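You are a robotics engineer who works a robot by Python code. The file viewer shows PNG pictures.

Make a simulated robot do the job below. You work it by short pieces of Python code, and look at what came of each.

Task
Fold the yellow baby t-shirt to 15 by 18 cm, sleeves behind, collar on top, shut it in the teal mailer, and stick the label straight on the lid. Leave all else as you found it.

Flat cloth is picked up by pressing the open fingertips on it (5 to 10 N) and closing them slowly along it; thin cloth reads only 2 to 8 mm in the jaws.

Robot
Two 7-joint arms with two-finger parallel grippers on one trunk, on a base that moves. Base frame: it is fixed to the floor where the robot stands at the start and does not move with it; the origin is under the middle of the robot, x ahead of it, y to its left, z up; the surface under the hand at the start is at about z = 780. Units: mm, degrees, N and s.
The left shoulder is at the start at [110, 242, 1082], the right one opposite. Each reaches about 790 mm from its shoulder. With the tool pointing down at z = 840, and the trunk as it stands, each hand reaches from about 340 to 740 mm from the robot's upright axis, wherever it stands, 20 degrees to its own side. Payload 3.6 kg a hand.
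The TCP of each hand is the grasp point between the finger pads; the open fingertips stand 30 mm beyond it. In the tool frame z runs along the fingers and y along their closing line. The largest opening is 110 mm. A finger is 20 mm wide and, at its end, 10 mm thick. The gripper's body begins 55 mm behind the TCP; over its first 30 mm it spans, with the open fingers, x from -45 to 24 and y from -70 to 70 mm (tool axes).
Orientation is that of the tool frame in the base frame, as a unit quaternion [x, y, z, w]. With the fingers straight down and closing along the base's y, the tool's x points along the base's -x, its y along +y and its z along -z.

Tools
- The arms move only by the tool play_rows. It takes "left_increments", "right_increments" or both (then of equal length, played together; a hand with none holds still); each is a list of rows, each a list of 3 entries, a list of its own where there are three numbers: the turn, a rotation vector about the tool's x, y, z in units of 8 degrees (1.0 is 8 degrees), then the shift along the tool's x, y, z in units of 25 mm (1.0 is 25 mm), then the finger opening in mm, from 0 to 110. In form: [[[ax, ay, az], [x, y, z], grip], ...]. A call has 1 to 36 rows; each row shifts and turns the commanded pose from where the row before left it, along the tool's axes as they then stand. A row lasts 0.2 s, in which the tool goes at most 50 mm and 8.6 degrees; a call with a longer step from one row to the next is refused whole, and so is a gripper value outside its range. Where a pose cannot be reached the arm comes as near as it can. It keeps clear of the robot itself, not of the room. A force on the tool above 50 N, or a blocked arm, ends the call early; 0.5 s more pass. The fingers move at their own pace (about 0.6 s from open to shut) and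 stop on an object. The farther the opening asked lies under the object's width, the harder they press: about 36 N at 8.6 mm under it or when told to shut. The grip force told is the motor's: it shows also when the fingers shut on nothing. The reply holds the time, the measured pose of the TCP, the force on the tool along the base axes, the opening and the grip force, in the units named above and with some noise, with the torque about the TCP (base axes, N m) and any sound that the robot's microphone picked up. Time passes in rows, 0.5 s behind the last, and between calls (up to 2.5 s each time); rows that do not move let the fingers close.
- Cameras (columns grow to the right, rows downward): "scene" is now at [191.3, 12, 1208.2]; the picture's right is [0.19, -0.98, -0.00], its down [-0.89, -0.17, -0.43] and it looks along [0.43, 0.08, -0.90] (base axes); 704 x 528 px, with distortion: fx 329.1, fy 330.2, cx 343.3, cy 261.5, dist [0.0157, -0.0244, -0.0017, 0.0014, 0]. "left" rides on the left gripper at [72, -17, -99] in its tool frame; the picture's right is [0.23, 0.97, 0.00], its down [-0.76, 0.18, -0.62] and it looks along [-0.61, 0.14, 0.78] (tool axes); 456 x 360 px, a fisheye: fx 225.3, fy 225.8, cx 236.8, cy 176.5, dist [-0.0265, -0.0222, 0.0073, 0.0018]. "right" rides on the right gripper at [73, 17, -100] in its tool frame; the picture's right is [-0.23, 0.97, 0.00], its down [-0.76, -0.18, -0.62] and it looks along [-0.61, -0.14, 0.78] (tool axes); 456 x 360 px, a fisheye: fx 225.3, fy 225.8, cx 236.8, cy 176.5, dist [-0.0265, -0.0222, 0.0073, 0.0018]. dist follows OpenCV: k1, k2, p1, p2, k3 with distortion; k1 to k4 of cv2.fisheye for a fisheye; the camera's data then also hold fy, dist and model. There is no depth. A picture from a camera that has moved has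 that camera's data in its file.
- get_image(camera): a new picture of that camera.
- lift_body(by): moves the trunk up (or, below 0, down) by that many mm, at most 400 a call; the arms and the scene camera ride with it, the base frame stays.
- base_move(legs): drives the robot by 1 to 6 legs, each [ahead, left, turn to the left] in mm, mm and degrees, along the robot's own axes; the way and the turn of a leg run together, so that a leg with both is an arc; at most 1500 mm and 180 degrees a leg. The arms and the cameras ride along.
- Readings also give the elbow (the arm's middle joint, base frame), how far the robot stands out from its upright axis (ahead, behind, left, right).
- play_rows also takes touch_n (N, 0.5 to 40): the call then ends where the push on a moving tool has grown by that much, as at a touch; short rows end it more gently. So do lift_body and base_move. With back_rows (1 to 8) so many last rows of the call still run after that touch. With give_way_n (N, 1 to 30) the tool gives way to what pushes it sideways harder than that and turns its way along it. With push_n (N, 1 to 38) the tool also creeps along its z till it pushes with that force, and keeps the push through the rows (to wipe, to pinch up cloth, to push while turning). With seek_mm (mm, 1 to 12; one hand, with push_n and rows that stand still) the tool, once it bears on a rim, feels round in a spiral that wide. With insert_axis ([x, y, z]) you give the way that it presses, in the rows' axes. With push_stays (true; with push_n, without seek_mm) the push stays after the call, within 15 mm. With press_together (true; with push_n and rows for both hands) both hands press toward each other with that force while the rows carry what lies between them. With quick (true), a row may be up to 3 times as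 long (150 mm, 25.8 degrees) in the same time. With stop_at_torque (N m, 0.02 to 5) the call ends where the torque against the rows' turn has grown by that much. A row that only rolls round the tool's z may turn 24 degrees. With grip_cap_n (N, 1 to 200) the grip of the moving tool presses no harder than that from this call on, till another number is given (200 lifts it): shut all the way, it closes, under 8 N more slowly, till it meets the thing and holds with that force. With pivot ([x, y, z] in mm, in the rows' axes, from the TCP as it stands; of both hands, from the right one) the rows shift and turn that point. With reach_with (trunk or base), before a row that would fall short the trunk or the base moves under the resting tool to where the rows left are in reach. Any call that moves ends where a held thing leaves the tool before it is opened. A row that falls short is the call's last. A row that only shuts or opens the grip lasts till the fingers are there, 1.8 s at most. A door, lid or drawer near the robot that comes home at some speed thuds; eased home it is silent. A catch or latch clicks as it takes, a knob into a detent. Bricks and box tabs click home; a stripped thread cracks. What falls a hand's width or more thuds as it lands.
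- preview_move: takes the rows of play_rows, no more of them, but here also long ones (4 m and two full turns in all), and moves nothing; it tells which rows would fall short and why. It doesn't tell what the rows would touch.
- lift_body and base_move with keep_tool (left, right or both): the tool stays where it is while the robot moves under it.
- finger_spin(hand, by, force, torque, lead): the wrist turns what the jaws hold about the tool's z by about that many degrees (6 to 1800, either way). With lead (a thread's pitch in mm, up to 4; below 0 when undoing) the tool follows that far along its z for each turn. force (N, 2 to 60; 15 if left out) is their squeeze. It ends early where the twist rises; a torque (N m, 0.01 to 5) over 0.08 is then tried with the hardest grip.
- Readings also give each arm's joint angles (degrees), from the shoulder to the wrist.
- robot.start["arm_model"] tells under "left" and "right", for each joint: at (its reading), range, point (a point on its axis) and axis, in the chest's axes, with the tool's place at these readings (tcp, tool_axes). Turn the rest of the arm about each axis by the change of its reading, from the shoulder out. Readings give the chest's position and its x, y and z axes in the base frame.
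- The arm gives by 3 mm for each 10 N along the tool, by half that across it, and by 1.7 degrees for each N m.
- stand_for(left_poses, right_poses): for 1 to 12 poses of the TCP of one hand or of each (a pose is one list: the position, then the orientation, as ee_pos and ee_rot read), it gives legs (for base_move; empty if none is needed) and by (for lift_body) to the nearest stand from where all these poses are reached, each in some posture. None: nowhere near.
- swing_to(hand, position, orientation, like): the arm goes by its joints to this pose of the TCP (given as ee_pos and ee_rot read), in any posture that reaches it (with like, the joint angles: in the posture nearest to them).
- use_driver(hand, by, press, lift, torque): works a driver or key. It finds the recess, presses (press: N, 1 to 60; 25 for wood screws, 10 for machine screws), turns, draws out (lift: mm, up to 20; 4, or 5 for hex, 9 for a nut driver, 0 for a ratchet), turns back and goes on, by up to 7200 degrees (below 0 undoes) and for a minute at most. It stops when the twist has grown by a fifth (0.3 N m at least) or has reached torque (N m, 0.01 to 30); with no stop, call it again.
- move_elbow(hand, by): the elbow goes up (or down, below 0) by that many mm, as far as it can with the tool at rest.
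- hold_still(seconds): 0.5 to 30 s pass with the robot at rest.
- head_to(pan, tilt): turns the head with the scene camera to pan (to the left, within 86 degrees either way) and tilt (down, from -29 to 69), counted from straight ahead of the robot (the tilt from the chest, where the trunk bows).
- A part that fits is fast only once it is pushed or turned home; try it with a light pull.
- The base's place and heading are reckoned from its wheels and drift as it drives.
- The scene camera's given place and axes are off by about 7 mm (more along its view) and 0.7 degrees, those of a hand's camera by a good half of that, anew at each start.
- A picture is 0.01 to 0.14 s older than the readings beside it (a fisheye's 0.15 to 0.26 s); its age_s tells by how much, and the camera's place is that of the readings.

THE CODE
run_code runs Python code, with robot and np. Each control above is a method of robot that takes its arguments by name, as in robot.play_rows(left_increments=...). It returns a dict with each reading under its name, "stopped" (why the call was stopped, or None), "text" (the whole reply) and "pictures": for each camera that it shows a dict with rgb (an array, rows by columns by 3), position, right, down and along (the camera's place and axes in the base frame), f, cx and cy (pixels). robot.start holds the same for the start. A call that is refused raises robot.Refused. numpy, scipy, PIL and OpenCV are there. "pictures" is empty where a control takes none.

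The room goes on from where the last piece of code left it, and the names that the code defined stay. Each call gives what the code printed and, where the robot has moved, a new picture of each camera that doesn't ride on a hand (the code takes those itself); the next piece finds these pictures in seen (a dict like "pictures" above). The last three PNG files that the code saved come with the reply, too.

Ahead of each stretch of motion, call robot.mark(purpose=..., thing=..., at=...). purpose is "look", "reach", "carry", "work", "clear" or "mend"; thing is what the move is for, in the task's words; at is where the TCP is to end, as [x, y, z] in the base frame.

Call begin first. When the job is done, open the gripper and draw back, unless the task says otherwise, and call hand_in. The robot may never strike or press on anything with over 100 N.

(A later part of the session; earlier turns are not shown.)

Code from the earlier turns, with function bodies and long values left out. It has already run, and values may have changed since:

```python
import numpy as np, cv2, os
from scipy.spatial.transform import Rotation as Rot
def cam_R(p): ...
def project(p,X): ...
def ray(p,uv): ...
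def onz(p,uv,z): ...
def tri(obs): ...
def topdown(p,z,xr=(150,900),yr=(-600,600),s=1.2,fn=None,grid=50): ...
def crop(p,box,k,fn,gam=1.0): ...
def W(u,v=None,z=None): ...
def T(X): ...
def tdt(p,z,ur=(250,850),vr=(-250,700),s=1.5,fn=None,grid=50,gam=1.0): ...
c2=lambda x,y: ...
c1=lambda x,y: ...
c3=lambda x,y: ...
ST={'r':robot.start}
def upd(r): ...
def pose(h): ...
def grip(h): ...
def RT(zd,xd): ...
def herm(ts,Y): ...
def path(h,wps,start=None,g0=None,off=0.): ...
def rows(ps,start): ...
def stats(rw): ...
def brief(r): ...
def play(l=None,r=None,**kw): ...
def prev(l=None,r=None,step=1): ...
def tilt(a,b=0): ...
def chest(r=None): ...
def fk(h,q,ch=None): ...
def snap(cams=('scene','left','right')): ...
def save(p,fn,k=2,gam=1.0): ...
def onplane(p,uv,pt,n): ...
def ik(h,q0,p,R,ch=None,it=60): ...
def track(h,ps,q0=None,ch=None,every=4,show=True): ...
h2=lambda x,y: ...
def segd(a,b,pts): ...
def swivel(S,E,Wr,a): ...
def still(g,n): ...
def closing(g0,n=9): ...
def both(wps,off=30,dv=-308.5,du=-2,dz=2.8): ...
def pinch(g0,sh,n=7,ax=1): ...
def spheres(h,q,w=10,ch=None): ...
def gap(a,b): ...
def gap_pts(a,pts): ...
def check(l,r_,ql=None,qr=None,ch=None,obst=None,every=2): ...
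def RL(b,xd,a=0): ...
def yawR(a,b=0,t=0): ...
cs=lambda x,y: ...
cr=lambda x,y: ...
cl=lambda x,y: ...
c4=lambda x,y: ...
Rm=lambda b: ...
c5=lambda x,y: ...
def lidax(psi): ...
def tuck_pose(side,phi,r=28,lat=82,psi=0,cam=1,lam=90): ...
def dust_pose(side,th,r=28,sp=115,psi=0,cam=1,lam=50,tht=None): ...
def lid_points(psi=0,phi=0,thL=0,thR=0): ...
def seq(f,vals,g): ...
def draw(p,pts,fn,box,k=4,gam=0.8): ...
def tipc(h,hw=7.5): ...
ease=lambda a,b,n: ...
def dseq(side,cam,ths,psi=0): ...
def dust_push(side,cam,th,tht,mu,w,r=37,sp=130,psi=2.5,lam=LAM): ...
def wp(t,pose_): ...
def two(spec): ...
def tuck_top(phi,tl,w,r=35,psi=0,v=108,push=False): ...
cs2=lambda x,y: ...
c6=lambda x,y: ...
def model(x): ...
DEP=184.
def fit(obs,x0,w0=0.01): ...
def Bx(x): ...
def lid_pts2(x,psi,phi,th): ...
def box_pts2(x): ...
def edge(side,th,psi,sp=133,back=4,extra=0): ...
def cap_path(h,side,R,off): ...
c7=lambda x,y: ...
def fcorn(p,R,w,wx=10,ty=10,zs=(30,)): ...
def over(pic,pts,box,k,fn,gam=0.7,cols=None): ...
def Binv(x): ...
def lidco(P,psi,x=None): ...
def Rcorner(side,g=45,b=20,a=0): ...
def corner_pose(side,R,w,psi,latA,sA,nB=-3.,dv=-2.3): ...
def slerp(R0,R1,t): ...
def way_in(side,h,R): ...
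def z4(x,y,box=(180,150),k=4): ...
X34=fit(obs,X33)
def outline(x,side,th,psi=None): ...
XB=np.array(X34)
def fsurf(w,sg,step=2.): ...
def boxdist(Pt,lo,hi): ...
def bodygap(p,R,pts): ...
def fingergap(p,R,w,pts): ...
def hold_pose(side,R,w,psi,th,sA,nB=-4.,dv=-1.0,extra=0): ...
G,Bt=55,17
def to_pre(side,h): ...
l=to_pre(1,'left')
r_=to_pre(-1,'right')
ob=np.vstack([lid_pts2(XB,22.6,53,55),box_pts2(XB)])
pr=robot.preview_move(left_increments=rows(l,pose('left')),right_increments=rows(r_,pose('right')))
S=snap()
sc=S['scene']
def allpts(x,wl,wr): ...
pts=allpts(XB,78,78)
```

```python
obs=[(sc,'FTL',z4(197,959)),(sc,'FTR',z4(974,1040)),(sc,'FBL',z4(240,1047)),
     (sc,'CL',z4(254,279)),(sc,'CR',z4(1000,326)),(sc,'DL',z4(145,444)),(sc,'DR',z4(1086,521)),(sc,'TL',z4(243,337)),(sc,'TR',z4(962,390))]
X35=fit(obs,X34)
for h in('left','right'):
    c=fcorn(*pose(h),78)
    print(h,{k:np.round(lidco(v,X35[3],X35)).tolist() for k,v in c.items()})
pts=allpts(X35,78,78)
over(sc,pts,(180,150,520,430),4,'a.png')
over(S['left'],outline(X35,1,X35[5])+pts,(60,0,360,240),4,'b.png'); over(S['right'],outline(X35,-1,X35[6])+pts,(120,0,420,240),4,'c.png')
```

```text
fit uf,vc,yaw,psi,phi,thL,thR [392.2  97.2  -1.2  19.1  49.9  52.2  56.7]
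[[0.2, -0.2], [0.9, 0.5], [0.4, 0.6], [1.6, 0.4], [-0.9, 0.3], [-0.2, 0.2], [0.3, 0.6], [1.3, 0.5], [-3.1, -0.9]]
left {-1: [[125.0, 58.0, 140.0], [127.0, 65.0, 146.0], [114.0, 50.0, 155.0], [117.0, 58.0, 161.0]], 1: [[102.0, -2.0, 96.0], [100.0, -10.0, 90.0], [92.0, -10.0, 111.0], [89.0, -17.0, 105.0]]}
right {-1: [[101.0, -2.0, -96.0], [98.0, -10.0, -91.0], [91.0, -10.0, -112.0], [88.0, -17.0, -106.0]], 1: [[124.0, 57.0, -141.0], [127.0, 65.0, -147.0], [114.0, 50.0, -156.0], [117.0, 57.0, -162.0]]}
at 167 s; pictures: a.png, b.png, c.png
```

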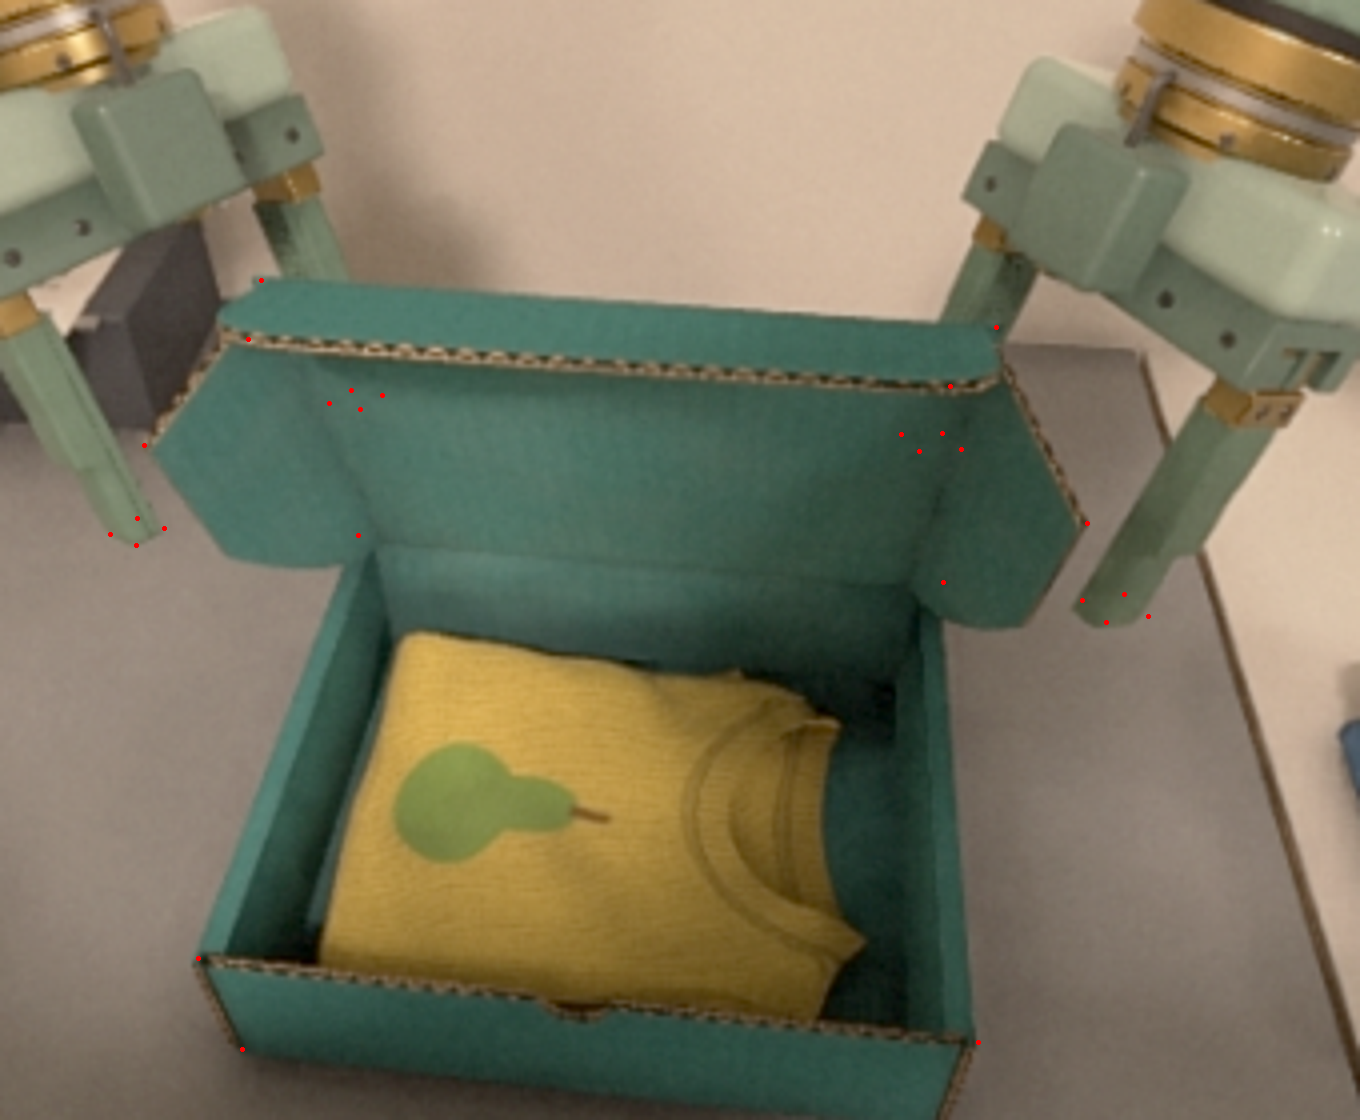

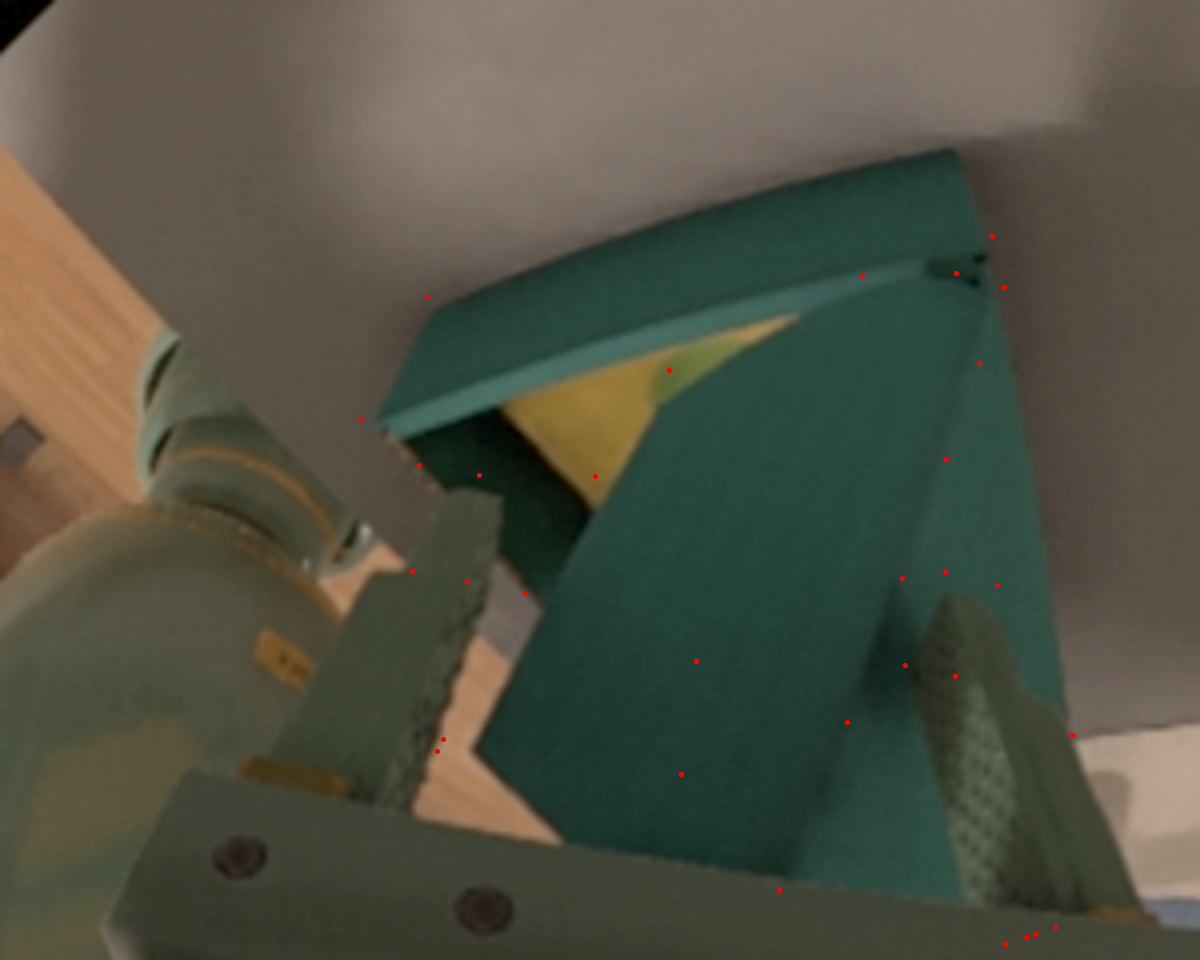

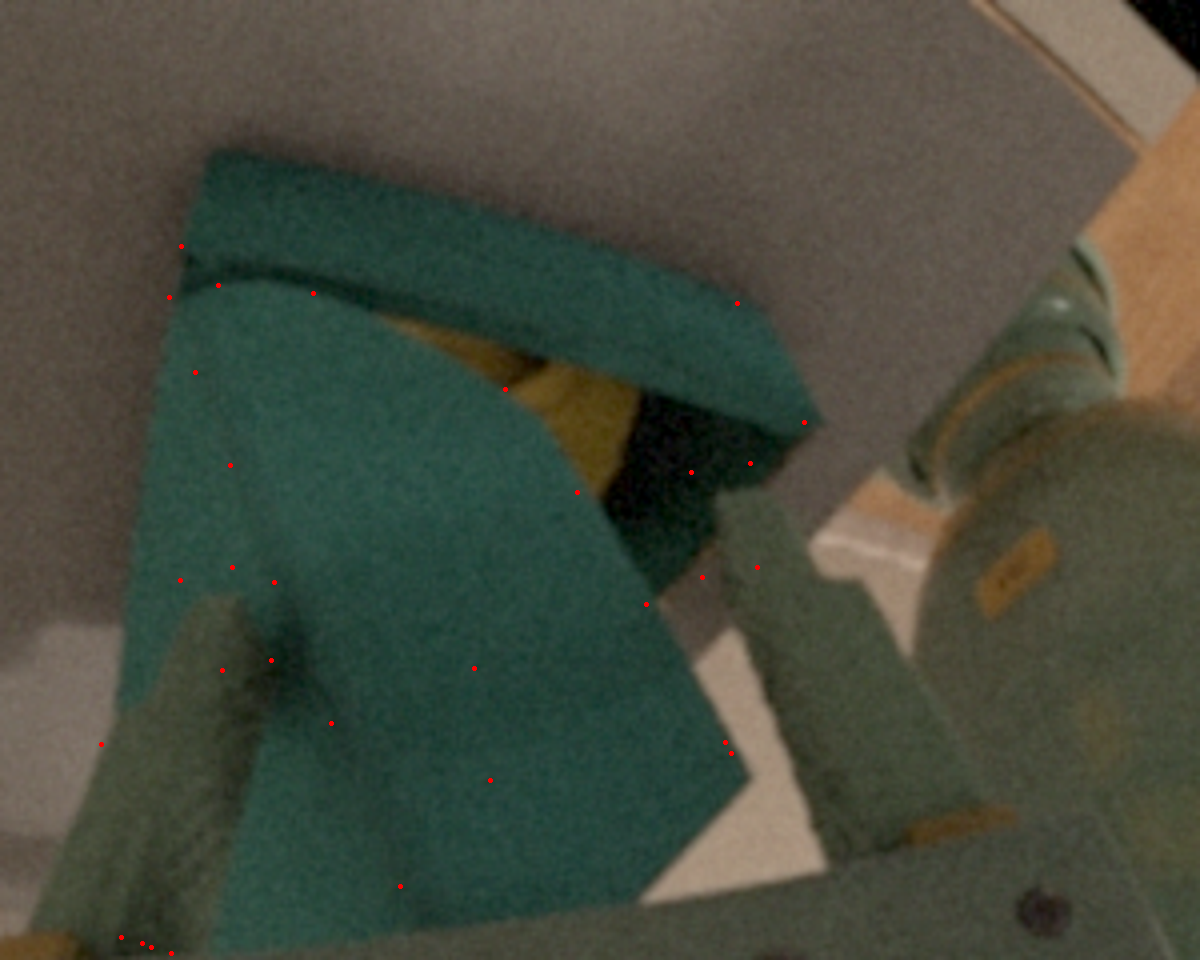

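```python
XB=np.array(X35); B=Bx(XB)
spec=[(50,78,124),(56,78,124),(63,78,125),(70,82,126),(77,86,128),(84,90,130),(90,90,132),(94,90,133),(96,90,133)]
def fold_path(side):
    R=Rcorner(side,G,Bt,-14); out=[]
    for th,w,sA in spec:
        t=th if side>0 else th+4*(96-th)/46
        tip,inf=hold_pose(side,R,w,19.1,t,sA,nB=-3.5); p=W(tip)-30*R[:,2]; out.append((p,R,w))
        print(side,th,np.round(tip),{k:np.round(v).tolist() for k,v in inf.items()},'body %.0f'%bodygap(p,R,lid_pts2(XB,19.1,51,th)))
    return out
l=fold_path(1); r_=fold_path(-1)
print(stats(rows(l,pose('left'))),stats(rows(r_,pose('right'))))
pr=robot.preview_move(left_increments=rows(l,pose('left')),right_increments=rows(r_,pose('right'))); print(pr['text'])
```

```text
1 50 [521. 212. 939.] {'tipA': [124.0, 56.0, 134.0], 'con': [147.0, 42.0, 142.0], 'B': [102.0, -4.0, 89.0], 'up': 28.0} body 18
1 56 [521. 209. 939.] {'tipA': [124.0, 56.0, 131.0], 'con': [142.0, 45.0, 137.0], 'B': [102.0, -4.0, 86.0], 'up': 22.0} body 16
1 63 [521. 206. 939.] {'tipA': [125.0, 56.0, 128.0], 'con': [136.0, 49.0, 132.0], 'B': [103.0, -4.0, 83.0], 'up': 14.0} body 16
1 70 [519. 198. 939.] {'tipA': [126.0, 59.0, 121.0], 'con': [139.0, 51.0, 125.0], 'B': [102.0, -4.0, 74.0], 'up': 16.0} body 12
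1 77 [517. 190. 940.] {'tipA': [128.0, 62.0, 114.0], 'con': [141.0, 54.0, 119.0], 'B': [103.0, -4.0, 65.0], 'up': 16.0} body 11
1 84 [515. 181. 941.] {'tipA': [130.0, 66.0, 107.0], 'con': [146.0, 55.0, 112.0], 'B': [104.0, -4.0, 55.0], 'up': 20.0} body 9
1 90 [514. 176. 943.] {'tipA': [132.0, 66.0, 101.0], 'con': [148.0, 55.0, 106.0], 'B': [106.0, -4.0, 49.0], 'up': 20.0} body 8
1 94 [514. 172. 944.] {'tipA': [133.0, 66.0, 97.0], 'con': [149.0, 55.0, 103.0], 'B': [107.0, -4.0, 45.0], 'up': 20.0} body 7
1 96 [514. 170. 944.] {'tipA': [133.0, 66.0, 95.0], 'con': [149.0, 55.0, 101.0], 'B': [107.0, -4.0, 43.0], 'up': 20.0} body 6
-1 50 [517. -24. 938.] {'tipA': [124.0, 56.0, -133.0], 'con': [142.0, 44.0, -139.0], 'B': [100.0, -4.0, -88.0], 'up': 22.0} body 18
-1 56 [517. -21. 938.] {'tipA': [124.0, 56.0, -130.0], 'con': [137.0, 47.0, -135.0], 'B': [100.0, -4.0, -86.0], 'up': 16.0} body 17
-1 63 [517. -17. 939.] {'tipA': [125.0, 56.0, -125.0], 'con': [135.0, 50.0, -129.0], 'B': [101.0, -4.0, -81.0], 'up': 12.0} body 16
-1 70 [515. -10. 939.] {'tipA': [126.0, 59.0, -120.0], 'con': [136.0, 53.0, -123.0], 'B': [101.0, -4.0, -73.0], 'up': 12.0} body 12
-1 77 [514.  -2. 940.] {'tipA': [128.0, 62.0, -114.0], 'con': [139.0, 55.0, -117.0], 'B': [102.0, -4.0, -64.0], 'up': 14.0} body 11
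-1 84 [512.   6. 941.] {'tipA': [130.0, 65.0, -106.0], 'con': [144.0, 56.0, -111.0], 'B': [103.0, -4.0, -55.0], 'up': 18.0} body 9
-1 90 [511.  12. 942.] {'tipA': [132.0, 65.0, -101.0], 'con': [146.0, 56.0, -106.0], 'B': [105.0, -4.0, -49.0], 'up': 18.0} body 9
-1 94 [511.  15. 943.] {'tipA': [133.0, 65.0, -97.0], 'con': [147.0, 56.0, -102.0], 'B': [106.0, -4.0, -46.0], 'up': 18.0} body 8
-1 96 [511.  17. 943.] {'tipA': [133.0, 65.0, -96.0], 'con': [147.0, 56.0, -101.0], 'B': [106.0, -4.0, -44.0], 'up': 18.0} body 7
n 9 max 9.3 mm 0.9 deg n 9 max 8.7 mm 0.4 deg
every row is in reach
at 167 s; pictures: scene
```

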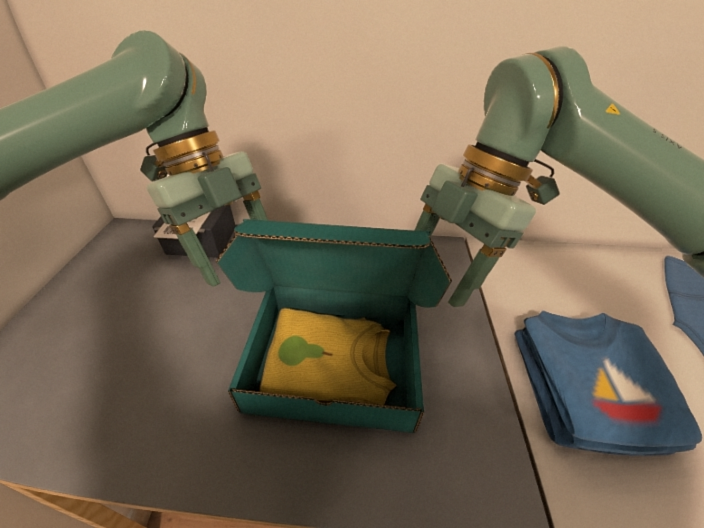

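```python
spec=[(48,74,122),(56,74,122),(63,78,123),(70,81.5,125),(77,81.5,128),(84,86,129),(90,86,130),(94,86,131),(96,86,131)]
l=fold_path(1); r_=fold_path(-1)
robot.mark(purpose='work',thing='dust flaps of the teal mailer',at=l[-1][0].tolist())
res=play(l=l,r=r_,touch_n=10)
print('miss',T(pose('left')[0]-l[-1][0]),T(pose('right')[0]-r_[-1][0]))
S=snap(); sc=S['scene']
xx=XB.copy(); xx[5:]=96
pts=allpts(xx,86,86)
over(sc,pts,(180,150,520,430),4,'a.png')
over(S['left'],outline(xx,1,96)+pts,(60,0,360,240),4,'b.png'); over(S['right'],outline(xx,-1,96)+pts,(120,0,420,240),4,'c.png')
```

```text
1 48 [523. 215. 938.] {'tipA': [122.0, 53.0, 135.0], 'con': [143.0, 40.0, 143.0], 'B': [101.0, -4.0, 93.0], 'up': 26.0} body 19
1 56 [523. 212. 938.] {'tipA': [122.0, 53.0, 133.0], 'con': [135.0, 45.0, 137.0], 'B': [101.0, -4.0, 90.0], 'up': 16.0} body 17
1 63 [522. 206. 938.] {'tipA': [123.0, 56.0, 128.0], 'con': [134.0, 49.0, 132.0], 'B': [101.0, -4.0, 83.0], 'up': 14.0} body 14
1 70 [520. 199. 939.] {'tipA': [125.0, 59.0, 121.0], 'con': [136.0, 52.0, 125.0], 'B': [102.0, -4.0, 75.0], 'up': 14.0} body 12
1 77 [519. 193. 941.] {'tipA': [128.0, 59.0, 116.0], 'con': [136.0, 54.0, 119.0], 'B': [105.0, -4.0, 69.0], 'up': 10.0} body 13
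1 84 [517. 184. 941.] {'tipA': [129.0, 62.0, 108.0], 'con': [140.0, 55.0, 112.0], 'B': [104.0, -4.0, 59.0], 'up': 14.0} body 10
1 90 [516. 178. 942.] {'tipA': [130.0, 62.0, 102.0], 'con': [141.0, 55.0, 106.0], 'B': [105.0, -4.0, 53.0], 'up': 14.0} body 9
1 94 [516. 175. 943.] {'tipA': [131.0, 62.0, 99.0], 'con': [142.0, 55.0, 103.0], 'B': [106.0, -4.0, 49.0], 'up': 14.0} body 8
1 96 [516. 173. 943.] {'tipA': [131.0, 62.0, 97.0], 'con': [142.0, 55.0, 101.0], 'B': [106.0, -4.0, 47.0], 'up': 14.0} body 7
-1 48 [519. -26. 937.] {'tipA': [122.0, 53.0, -134.0], 'con': [138.0, 42.0, -140.0], 'B': [100.0, -4.0, -92.0], 'up': 20.0} body 19
-1 56 [519. -23. 937.] {'tipA': [122.0, 53.0, -131.0], 'con': [132.0, 47.0, -134.0], 'B': [100.0, -4.0, -88.0], 'up': 12.0} body 17
-1 63 [518. -17. 937.] {'tipA': [123.0, 56.0, -125.0], 'con': [133.0, 50.0, -129.0], 'B': [99.0, -4.0, -81.0], 'up': 12.0} body 14
-1 70 [516. -10. 938.] {'tipA': [125.0, 59.0, -120.0], 'con': [135.0, 52.0, -123.0], 'B': [100.0, -4.0, -73.0], 'up': 12.0} body 12
-1 77 [515.  -5. 941.] {'tipA': [128.0, 59.0, -115.0], 'con': [134.0, 54.0, -117.0], 'B': [103.0, -4.0, -68.0], 'up': 8.0} body 13
-1 84 [513.   3. 941.] {'tipA': [129.0, 62.0, -108.0], 'con': [139.0, 56.0, -111.0], 'B': [103.0, -4.0, -59.0], 'up': 12.0} body 10
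-1 90 [513.   9. 942.] {'tipA': [130.0, 62.0, -103.0], 'con': [140.0, 56.0, -106.0], 'B': [104.0, -4.0, -53.0], 'up': 12.0} body 10
-1 94 [513.  12. 943.] {'tipA': [131.0, 62.0, -99.0], 'con': [141.0, 56.0, -102.0], 'B': [105.0, -4.0, -50.0], 'up': 12.0} body 9
-1 96 [513.  14. 943.] {'tipA': [131.0, 62.0, -97.0], 'con': [141.0, 56.0, -101.0], 'B': [105.0, -4.0, -48.0], 'up': 12.0} body 8
left_increments n 9 max 9.3 mm 0.9 deg
right_increments n 9 max 8.7 mm 0.4 deg
t 170.0 stopped: None
left tcp [523.4 181.  971. ] tip [516.6 172.6 943. ] z [-0.23, -0.28, -0.93] x [0.54, 0.76, -0.36] F [ 0.9  2.3 -0.7] w 86.0 gf 0.8 q [105.2, 34.6, -78.7, 88.1, 150.5, -117.8, -29.4] elb [ 375.4  444.6 1090.2]
right tcp [520.3   5.5 971.5] tip [513.3  14.1 943.6] z [-0.23, 0.28, -0.93] x [0.51, -0.78, -0.37] F [-1.1 -2.8  2. ] w 86.0 gf 0.8 q [97.4, 19.4, -66.4, 83.0, -124.3, 126.5, 77.5] elb [ 404.4 -270.7 1055.1]
>> left joints allow a turn about the tool's z of: [180.0, -230.0]
>> right joints allow a turn about the tool's z of: [110.0, -250.0]
miss [ 0.6 -0.2  0.1] [0.3 0.  1.1]
at 170 s; pictures: scene, a.png, b.png, c.png
```

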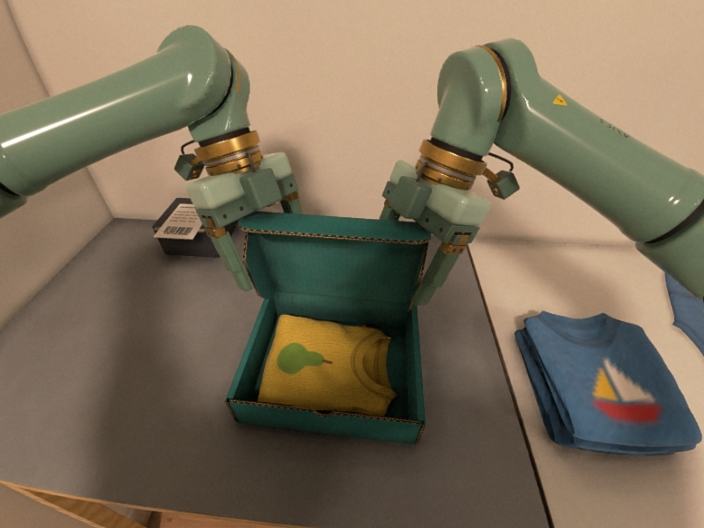

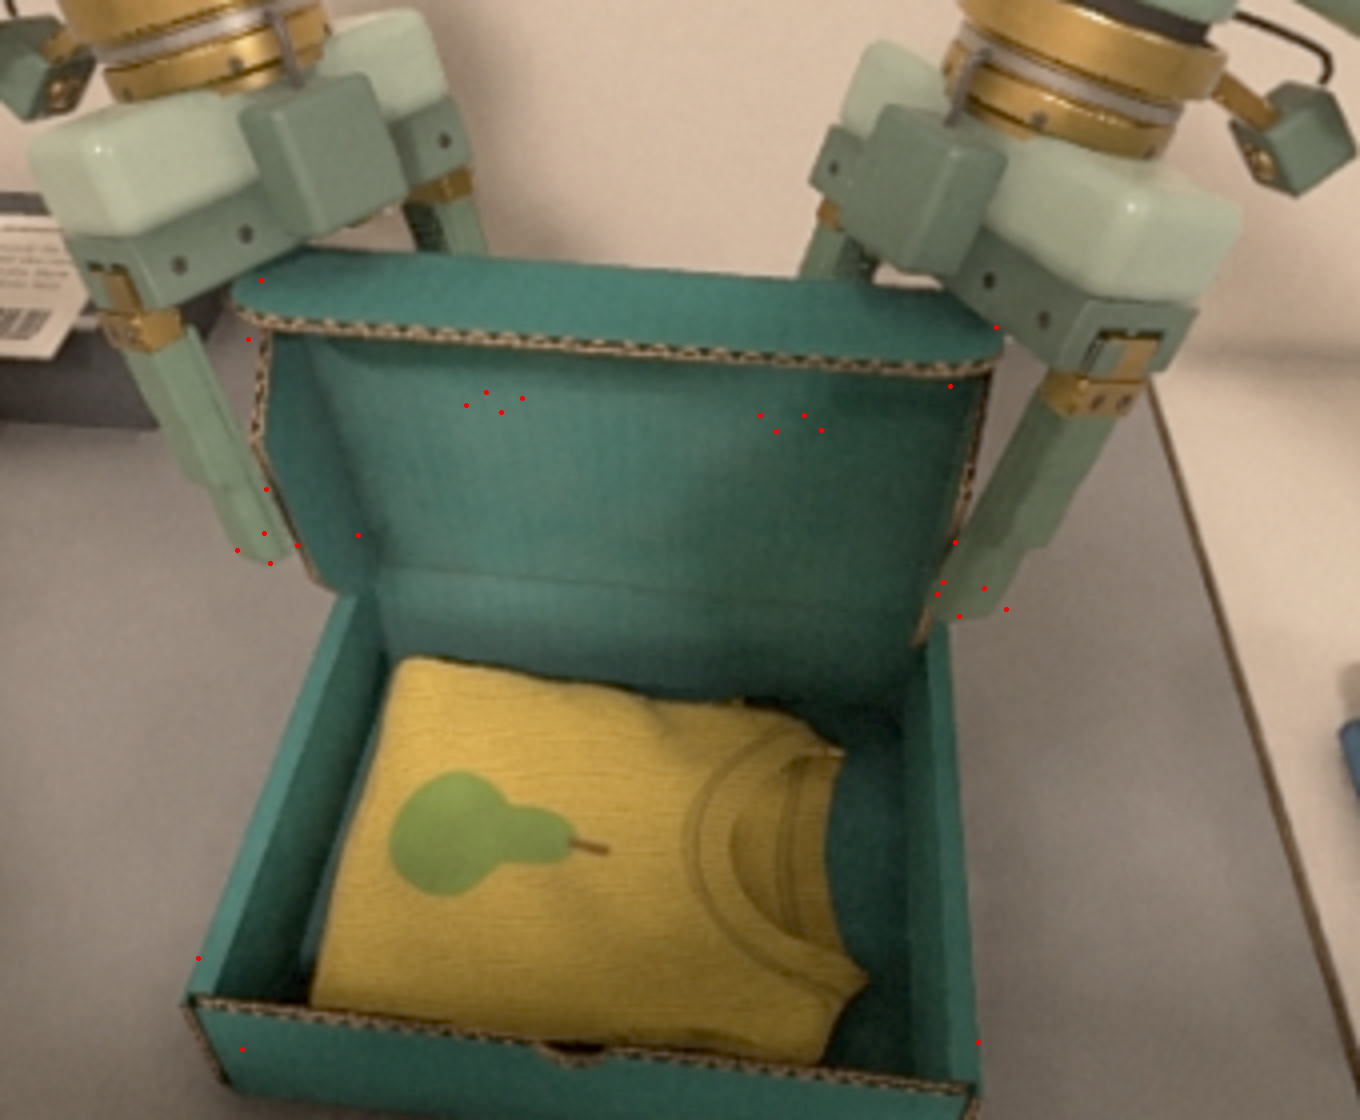

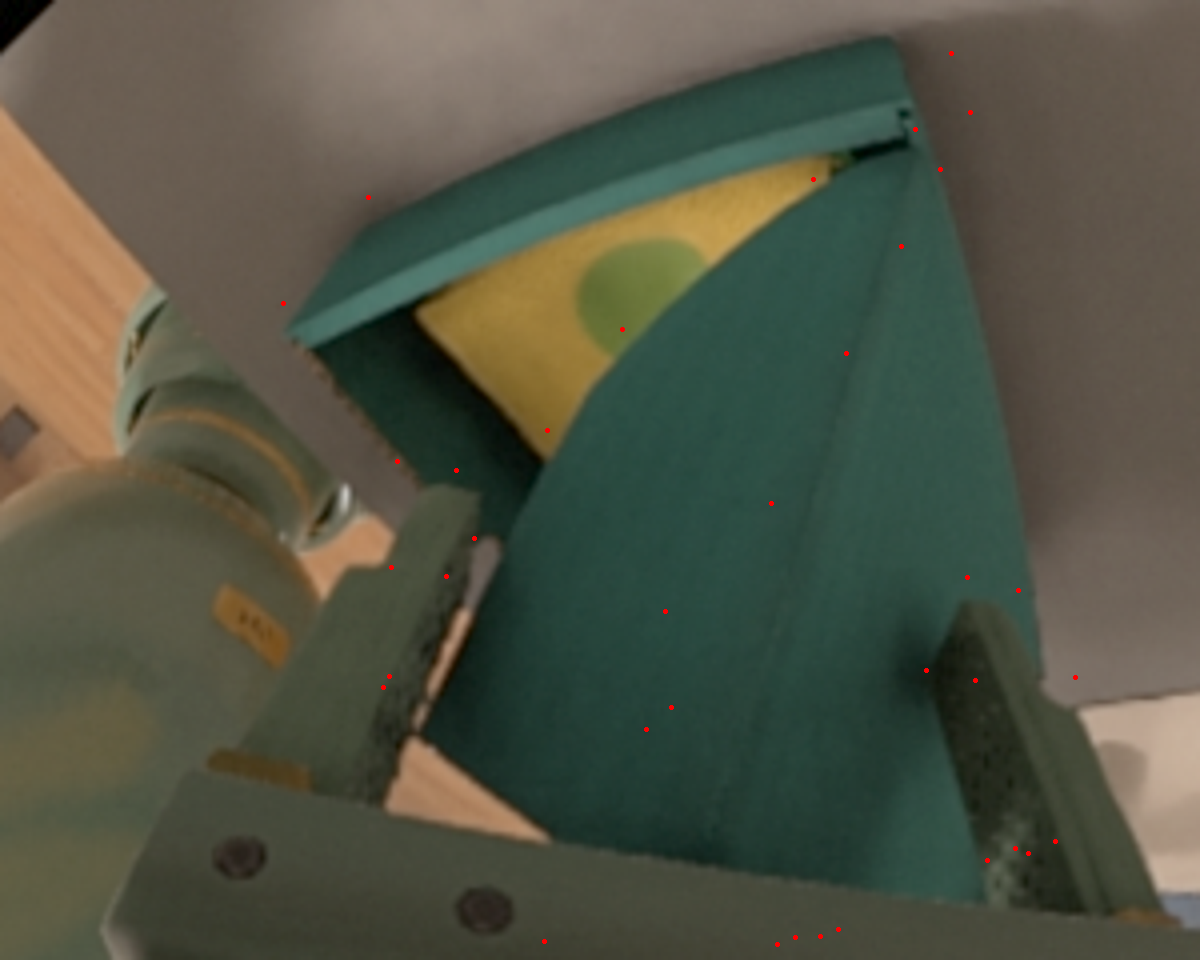

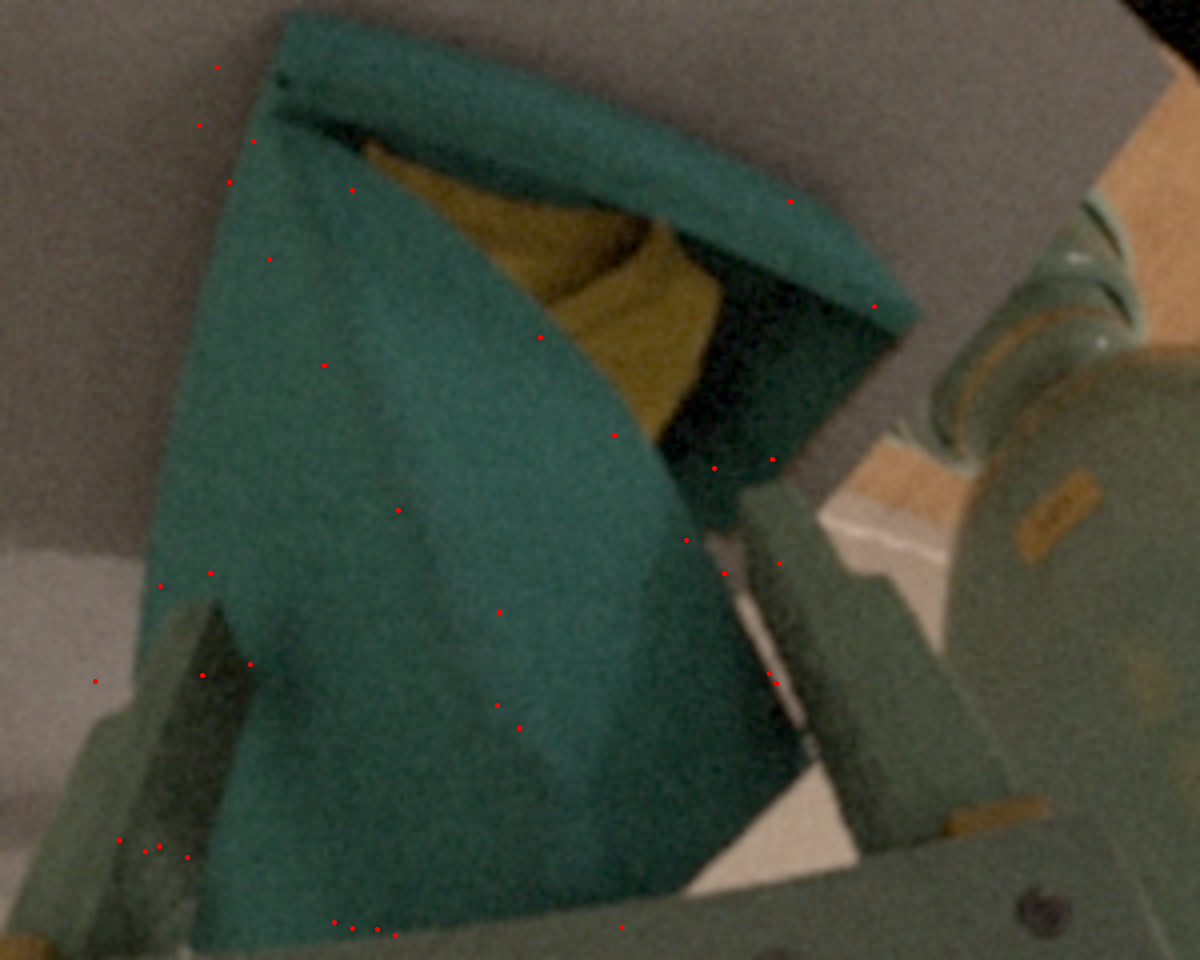

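```python
crop(sc,(180,170,520,470),4,'a.png',0.7)
obs=[(sc,'FTL',z4(184,1000)),(sc,'FTR',z4(982,1086)),(sc,'FBL',z4(226,1086)),
     (sc,'DL',z4(255,438)),(sc,'DR',z4(968,497)),(sc,'TL',z4(262,322)),(sc,'TR',z4(955,377)),(sc,'CL',z4(282,247))]
X36=fit(obs,[380,97,-1.2,12,52,92,92])
for h in('left','right'):
    c=fcorn(*pose(h),86)
    print(h,{k:np.round(lidco(v,X36[3],X36)).tolist() for k,v in c.items()},'body',bodygap(*pose(h),lid_pts2(X36,X36[3],X36[4],92)))
pts=allpts(X36,86,86)
over(sc,pts,(180,170,520,470),4,'a.png')
over(S['left'],outline(X36,1,X36[5])+pts,(60,0,360,240),4,'b.png'); over(S['right'],outline(X36,-1,X36[6])+pts,(120,0,420,240),4,'c.png')
```

```text
fit uf,vc,yaw,psi,phi,thL,thR [378.9  96.9  -1.6  11.2  66.6  92.   95.5]
[[0.2, -0.9], [0.3, 1.3], [1.2, -0.1], [-0.1, 1.0], [-0.0, 0.3], [1.0, 0.6], [-0.7, -0.8], [-1.9, -1.6]]
left {-1: [[118.0, 67.0, 96.0], [120.0, 76.0, 102.0], [109.0, 59.0, 112.0], [111.0, 67.0, 117.0]], 1: [[102.0, -2.0, 48.0], [101.0, -10.0, 42.0], [93.0, -10.0, 63.0], [91.0, -19.0, 57.0]]} body 2.8308480160268417
right {-1: [[102.0, -2.0, -46.0], [100.0, -10.0, -40.0], [93.0, -11.0, -62.0], [91.0, -19.0, -56.0]], 1: [[119.0, 66.0, -96.0], [121.0, 73.0, -102.0], [110.0, 57.0, -112.0], [112.0, 64.0, -117.0]]} body 3.7040754789228103
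at 170 s; pictures: a.png, b.png, c.png
```

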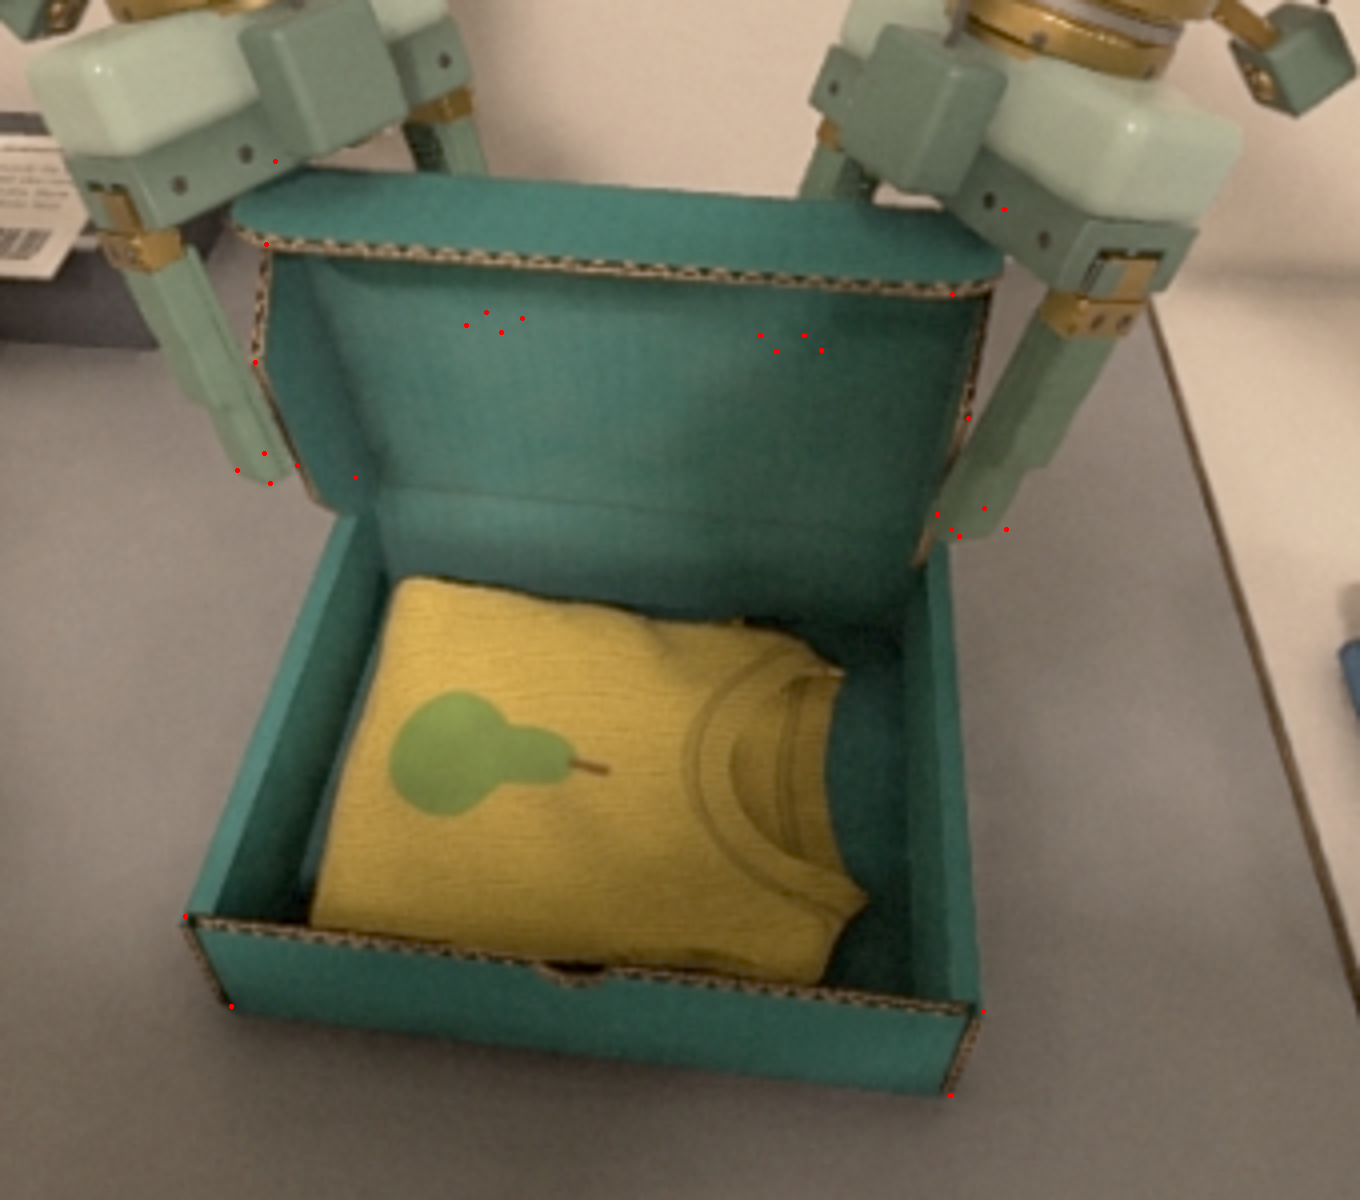

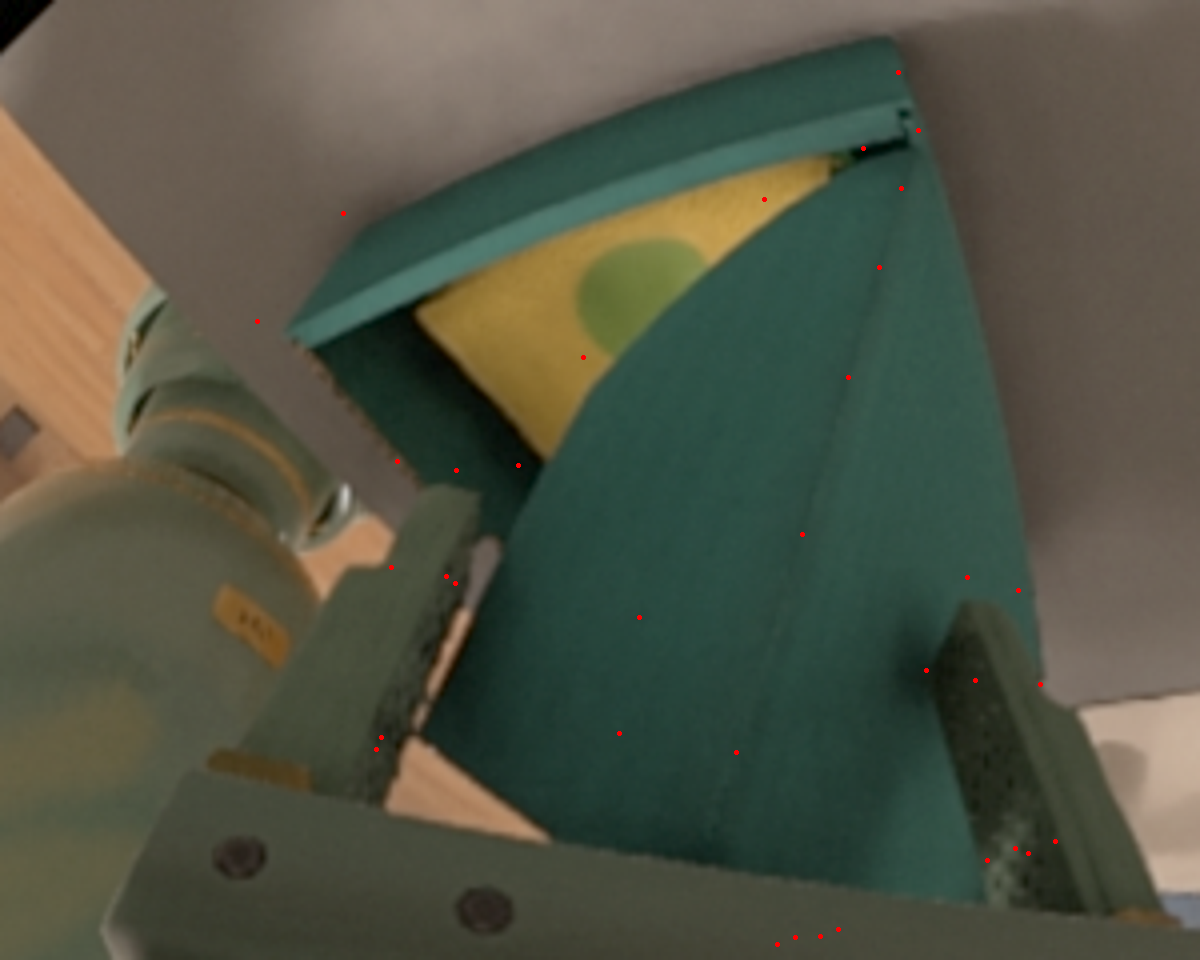

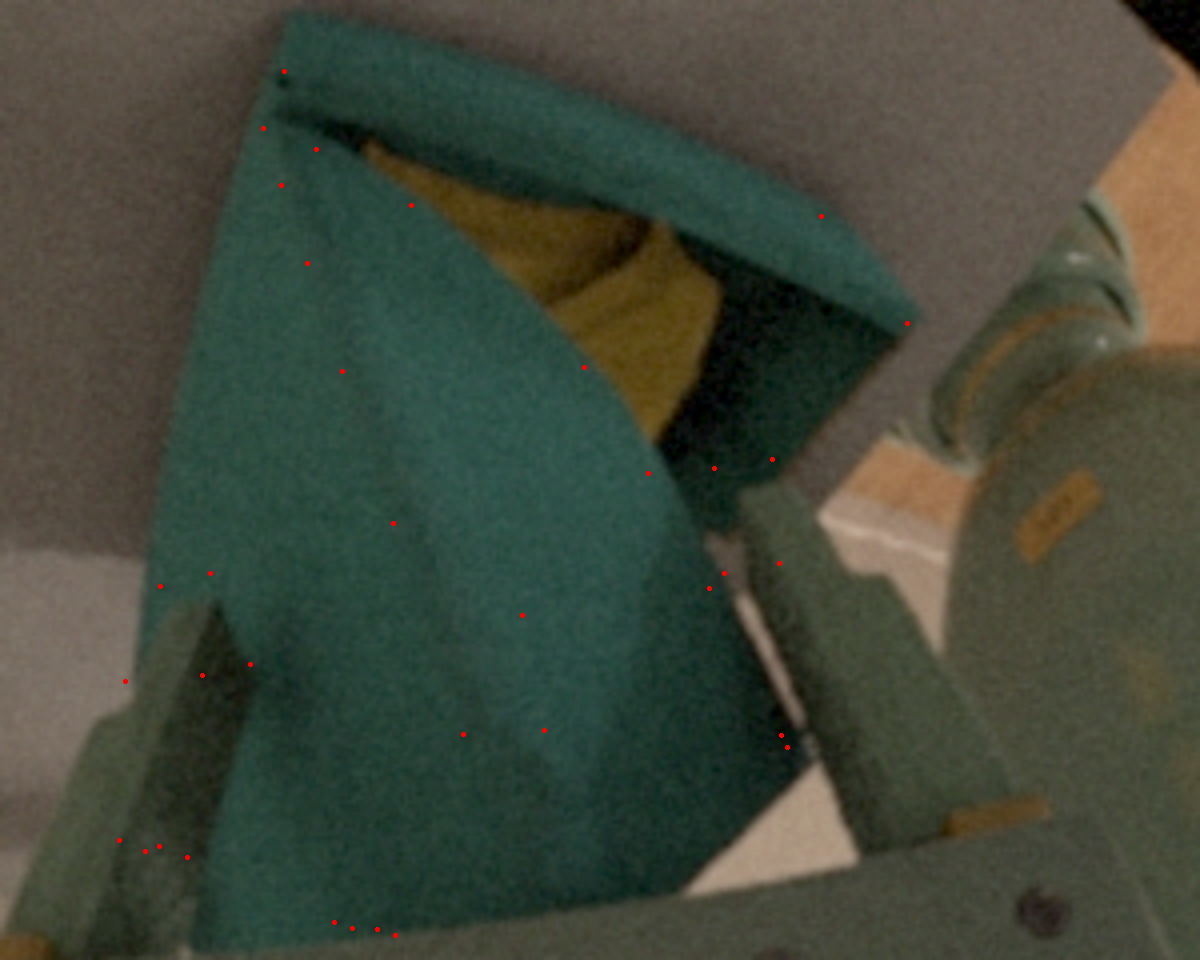

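```python
XB=np.array(X36); B=Bx(XB)
Hh=W(B([DEP,0,845.])); axh=W(B([0,-1,0])-B([0,0,0])); latv=-axh
def about(p,R,deg):
    Q=Rot.from_rotvec(axh*np.radians(deg)).as_matrix(); return Hh+Q@(p-Hh),Q@R
print(T(Rot.from_rotvec(axh*0.2).apply([0,0,1.])))
def swing_lid(h,side,inn):
    p0,R0=pose(h); out=[]
    for t in np.arange(1,11)/10:
        e=0.5*t+0.5*(3*t*t-2*t**3)
        p,R=about(p0-side*inn*min(1,3*t)*latv,R0,38*e); out.append((p,R,86))
    return out
l=swing_lid('left',1,1.5); r_=swing_lid('right',-1,0.5)
print(stats(rows(l,pose('left'))),stats(rows(r_,pose('right'))))
check(l,r_,obst=box_pts2(XB),every=2)
print(fingergap(*l[-1],box_pts2(XB)),fingergap(*r_[-1],box_pts2(XB)))
pr=robot.preview_move(left_increments=rows(l,pose('left')),right_increments=rows(r_,pose('right'))); print(pr['text'])
```

```text
[-0.2  0.   1. ]
n 10 max 10.9 mm 4.7 deg n 10 max 10.9 mm 4.7 deg
2 err 0 0 arms 86 obst 89 91 vmax 516 qL [103, 38, -76, 97, 143, -113, -29] qR [95, 22, -65, 92, -128, 123, 83]
4 err 0 0 arms 85 obst 73 75 vmax 535 qL [100, 42, -74, 109, 131, -107, -27] qR [93, 24, -64, 103, -133, 119, 90]
6 err 0 0 arms 85 obst 54 56 vmax 553 qL [96, 46, -72, 120, 118, -101, -25] qR [90, 27, -66, 115, -141, 116, 97]
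8 err 0 0 arms 85 obst 35 37 vmax 565 qL [92, 49, -72, 130, 105, -98, -22] qR [89, 28, -69, 124, -150, 114, 103]
10 err 0 0 arms 85 obst 22 24 vmax 571 qL [89, 51, -72, 135, 95, -96, -20] qR [88, 29, -72, 129, -157, 113, 106]
[np.float64(83.61413948001996), np.float64(20.363968274984586)] [np.float64(22.567336537744062), np.float64(84.23287103324536)]
every row is in reach
at 170 s; pictures: scene
```

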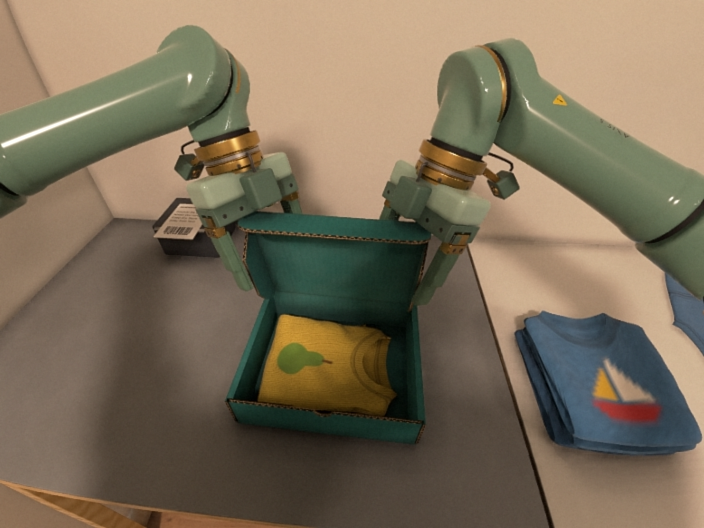

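```python
robot.mark(purpose='work',thing='lid of the teal mailer',at=l[-1][0].tolist())
res=play(l=l,r=r_,touch_n=9)
print('miss',T(pose('left')[0]-l[-1][0]),T(pose('right')[0]-r_[-1][0]))
S=snap(); sc=S['scene']
xx=XB.copy(); xx[3]=49
pts=allpts(xx,86,86)
over(sc,pts,(180,190,520,490),4,'a.png')
over(S['left'],outline(xx,1,94)+pts,(60,0,400,240),4,'b.png'); over(S['right'],outline(xx,-1,95)+pts,(80,0,420,240),4,'c.png')
```

```text
left_increments n 10 max 10.9 mm 4.7 deg
right_increments n 10 max 10.9 mm 4.7 deg
t 173.9 stopped: None
left tcp [454.6 181.6 919. ] tip [466.3 172.4 893. ] z [0.39, -0.31, -0.87] x [0.66, 0.75, 0.03] F [0.4 2.4 1.1] w 86.5 gf 2.1 q [88.5, 51.0, -71.4, 135.6, 95.2, -95.7, -20.3] elb [ 314.9  515.8 1029. ]
right tcp [450.5   8.3 920.1] tip [462.3  16.3 893.7] z [0.39, 0.27, -0.88] x [0.62, -0.79, 0.04] F [ 1.6 -3.5  2.2] w 86.0 gf 1.2 q [91.1, 30.1, -74.9, 129.1, -154.2, 109.1, 110.1] elb [ 380.  -324.3 1021.9]
>> left joints allow a turn about the tool's z of: [150.0, -190.0]
>> right joints allow a turn about the tool's z of: [70.0, -360.0]
miss [-0.2  0.1  0.5] [-0.4  0.2  0.1]
at 174 s; pictures: scene, a.png, b.png, c.png
```

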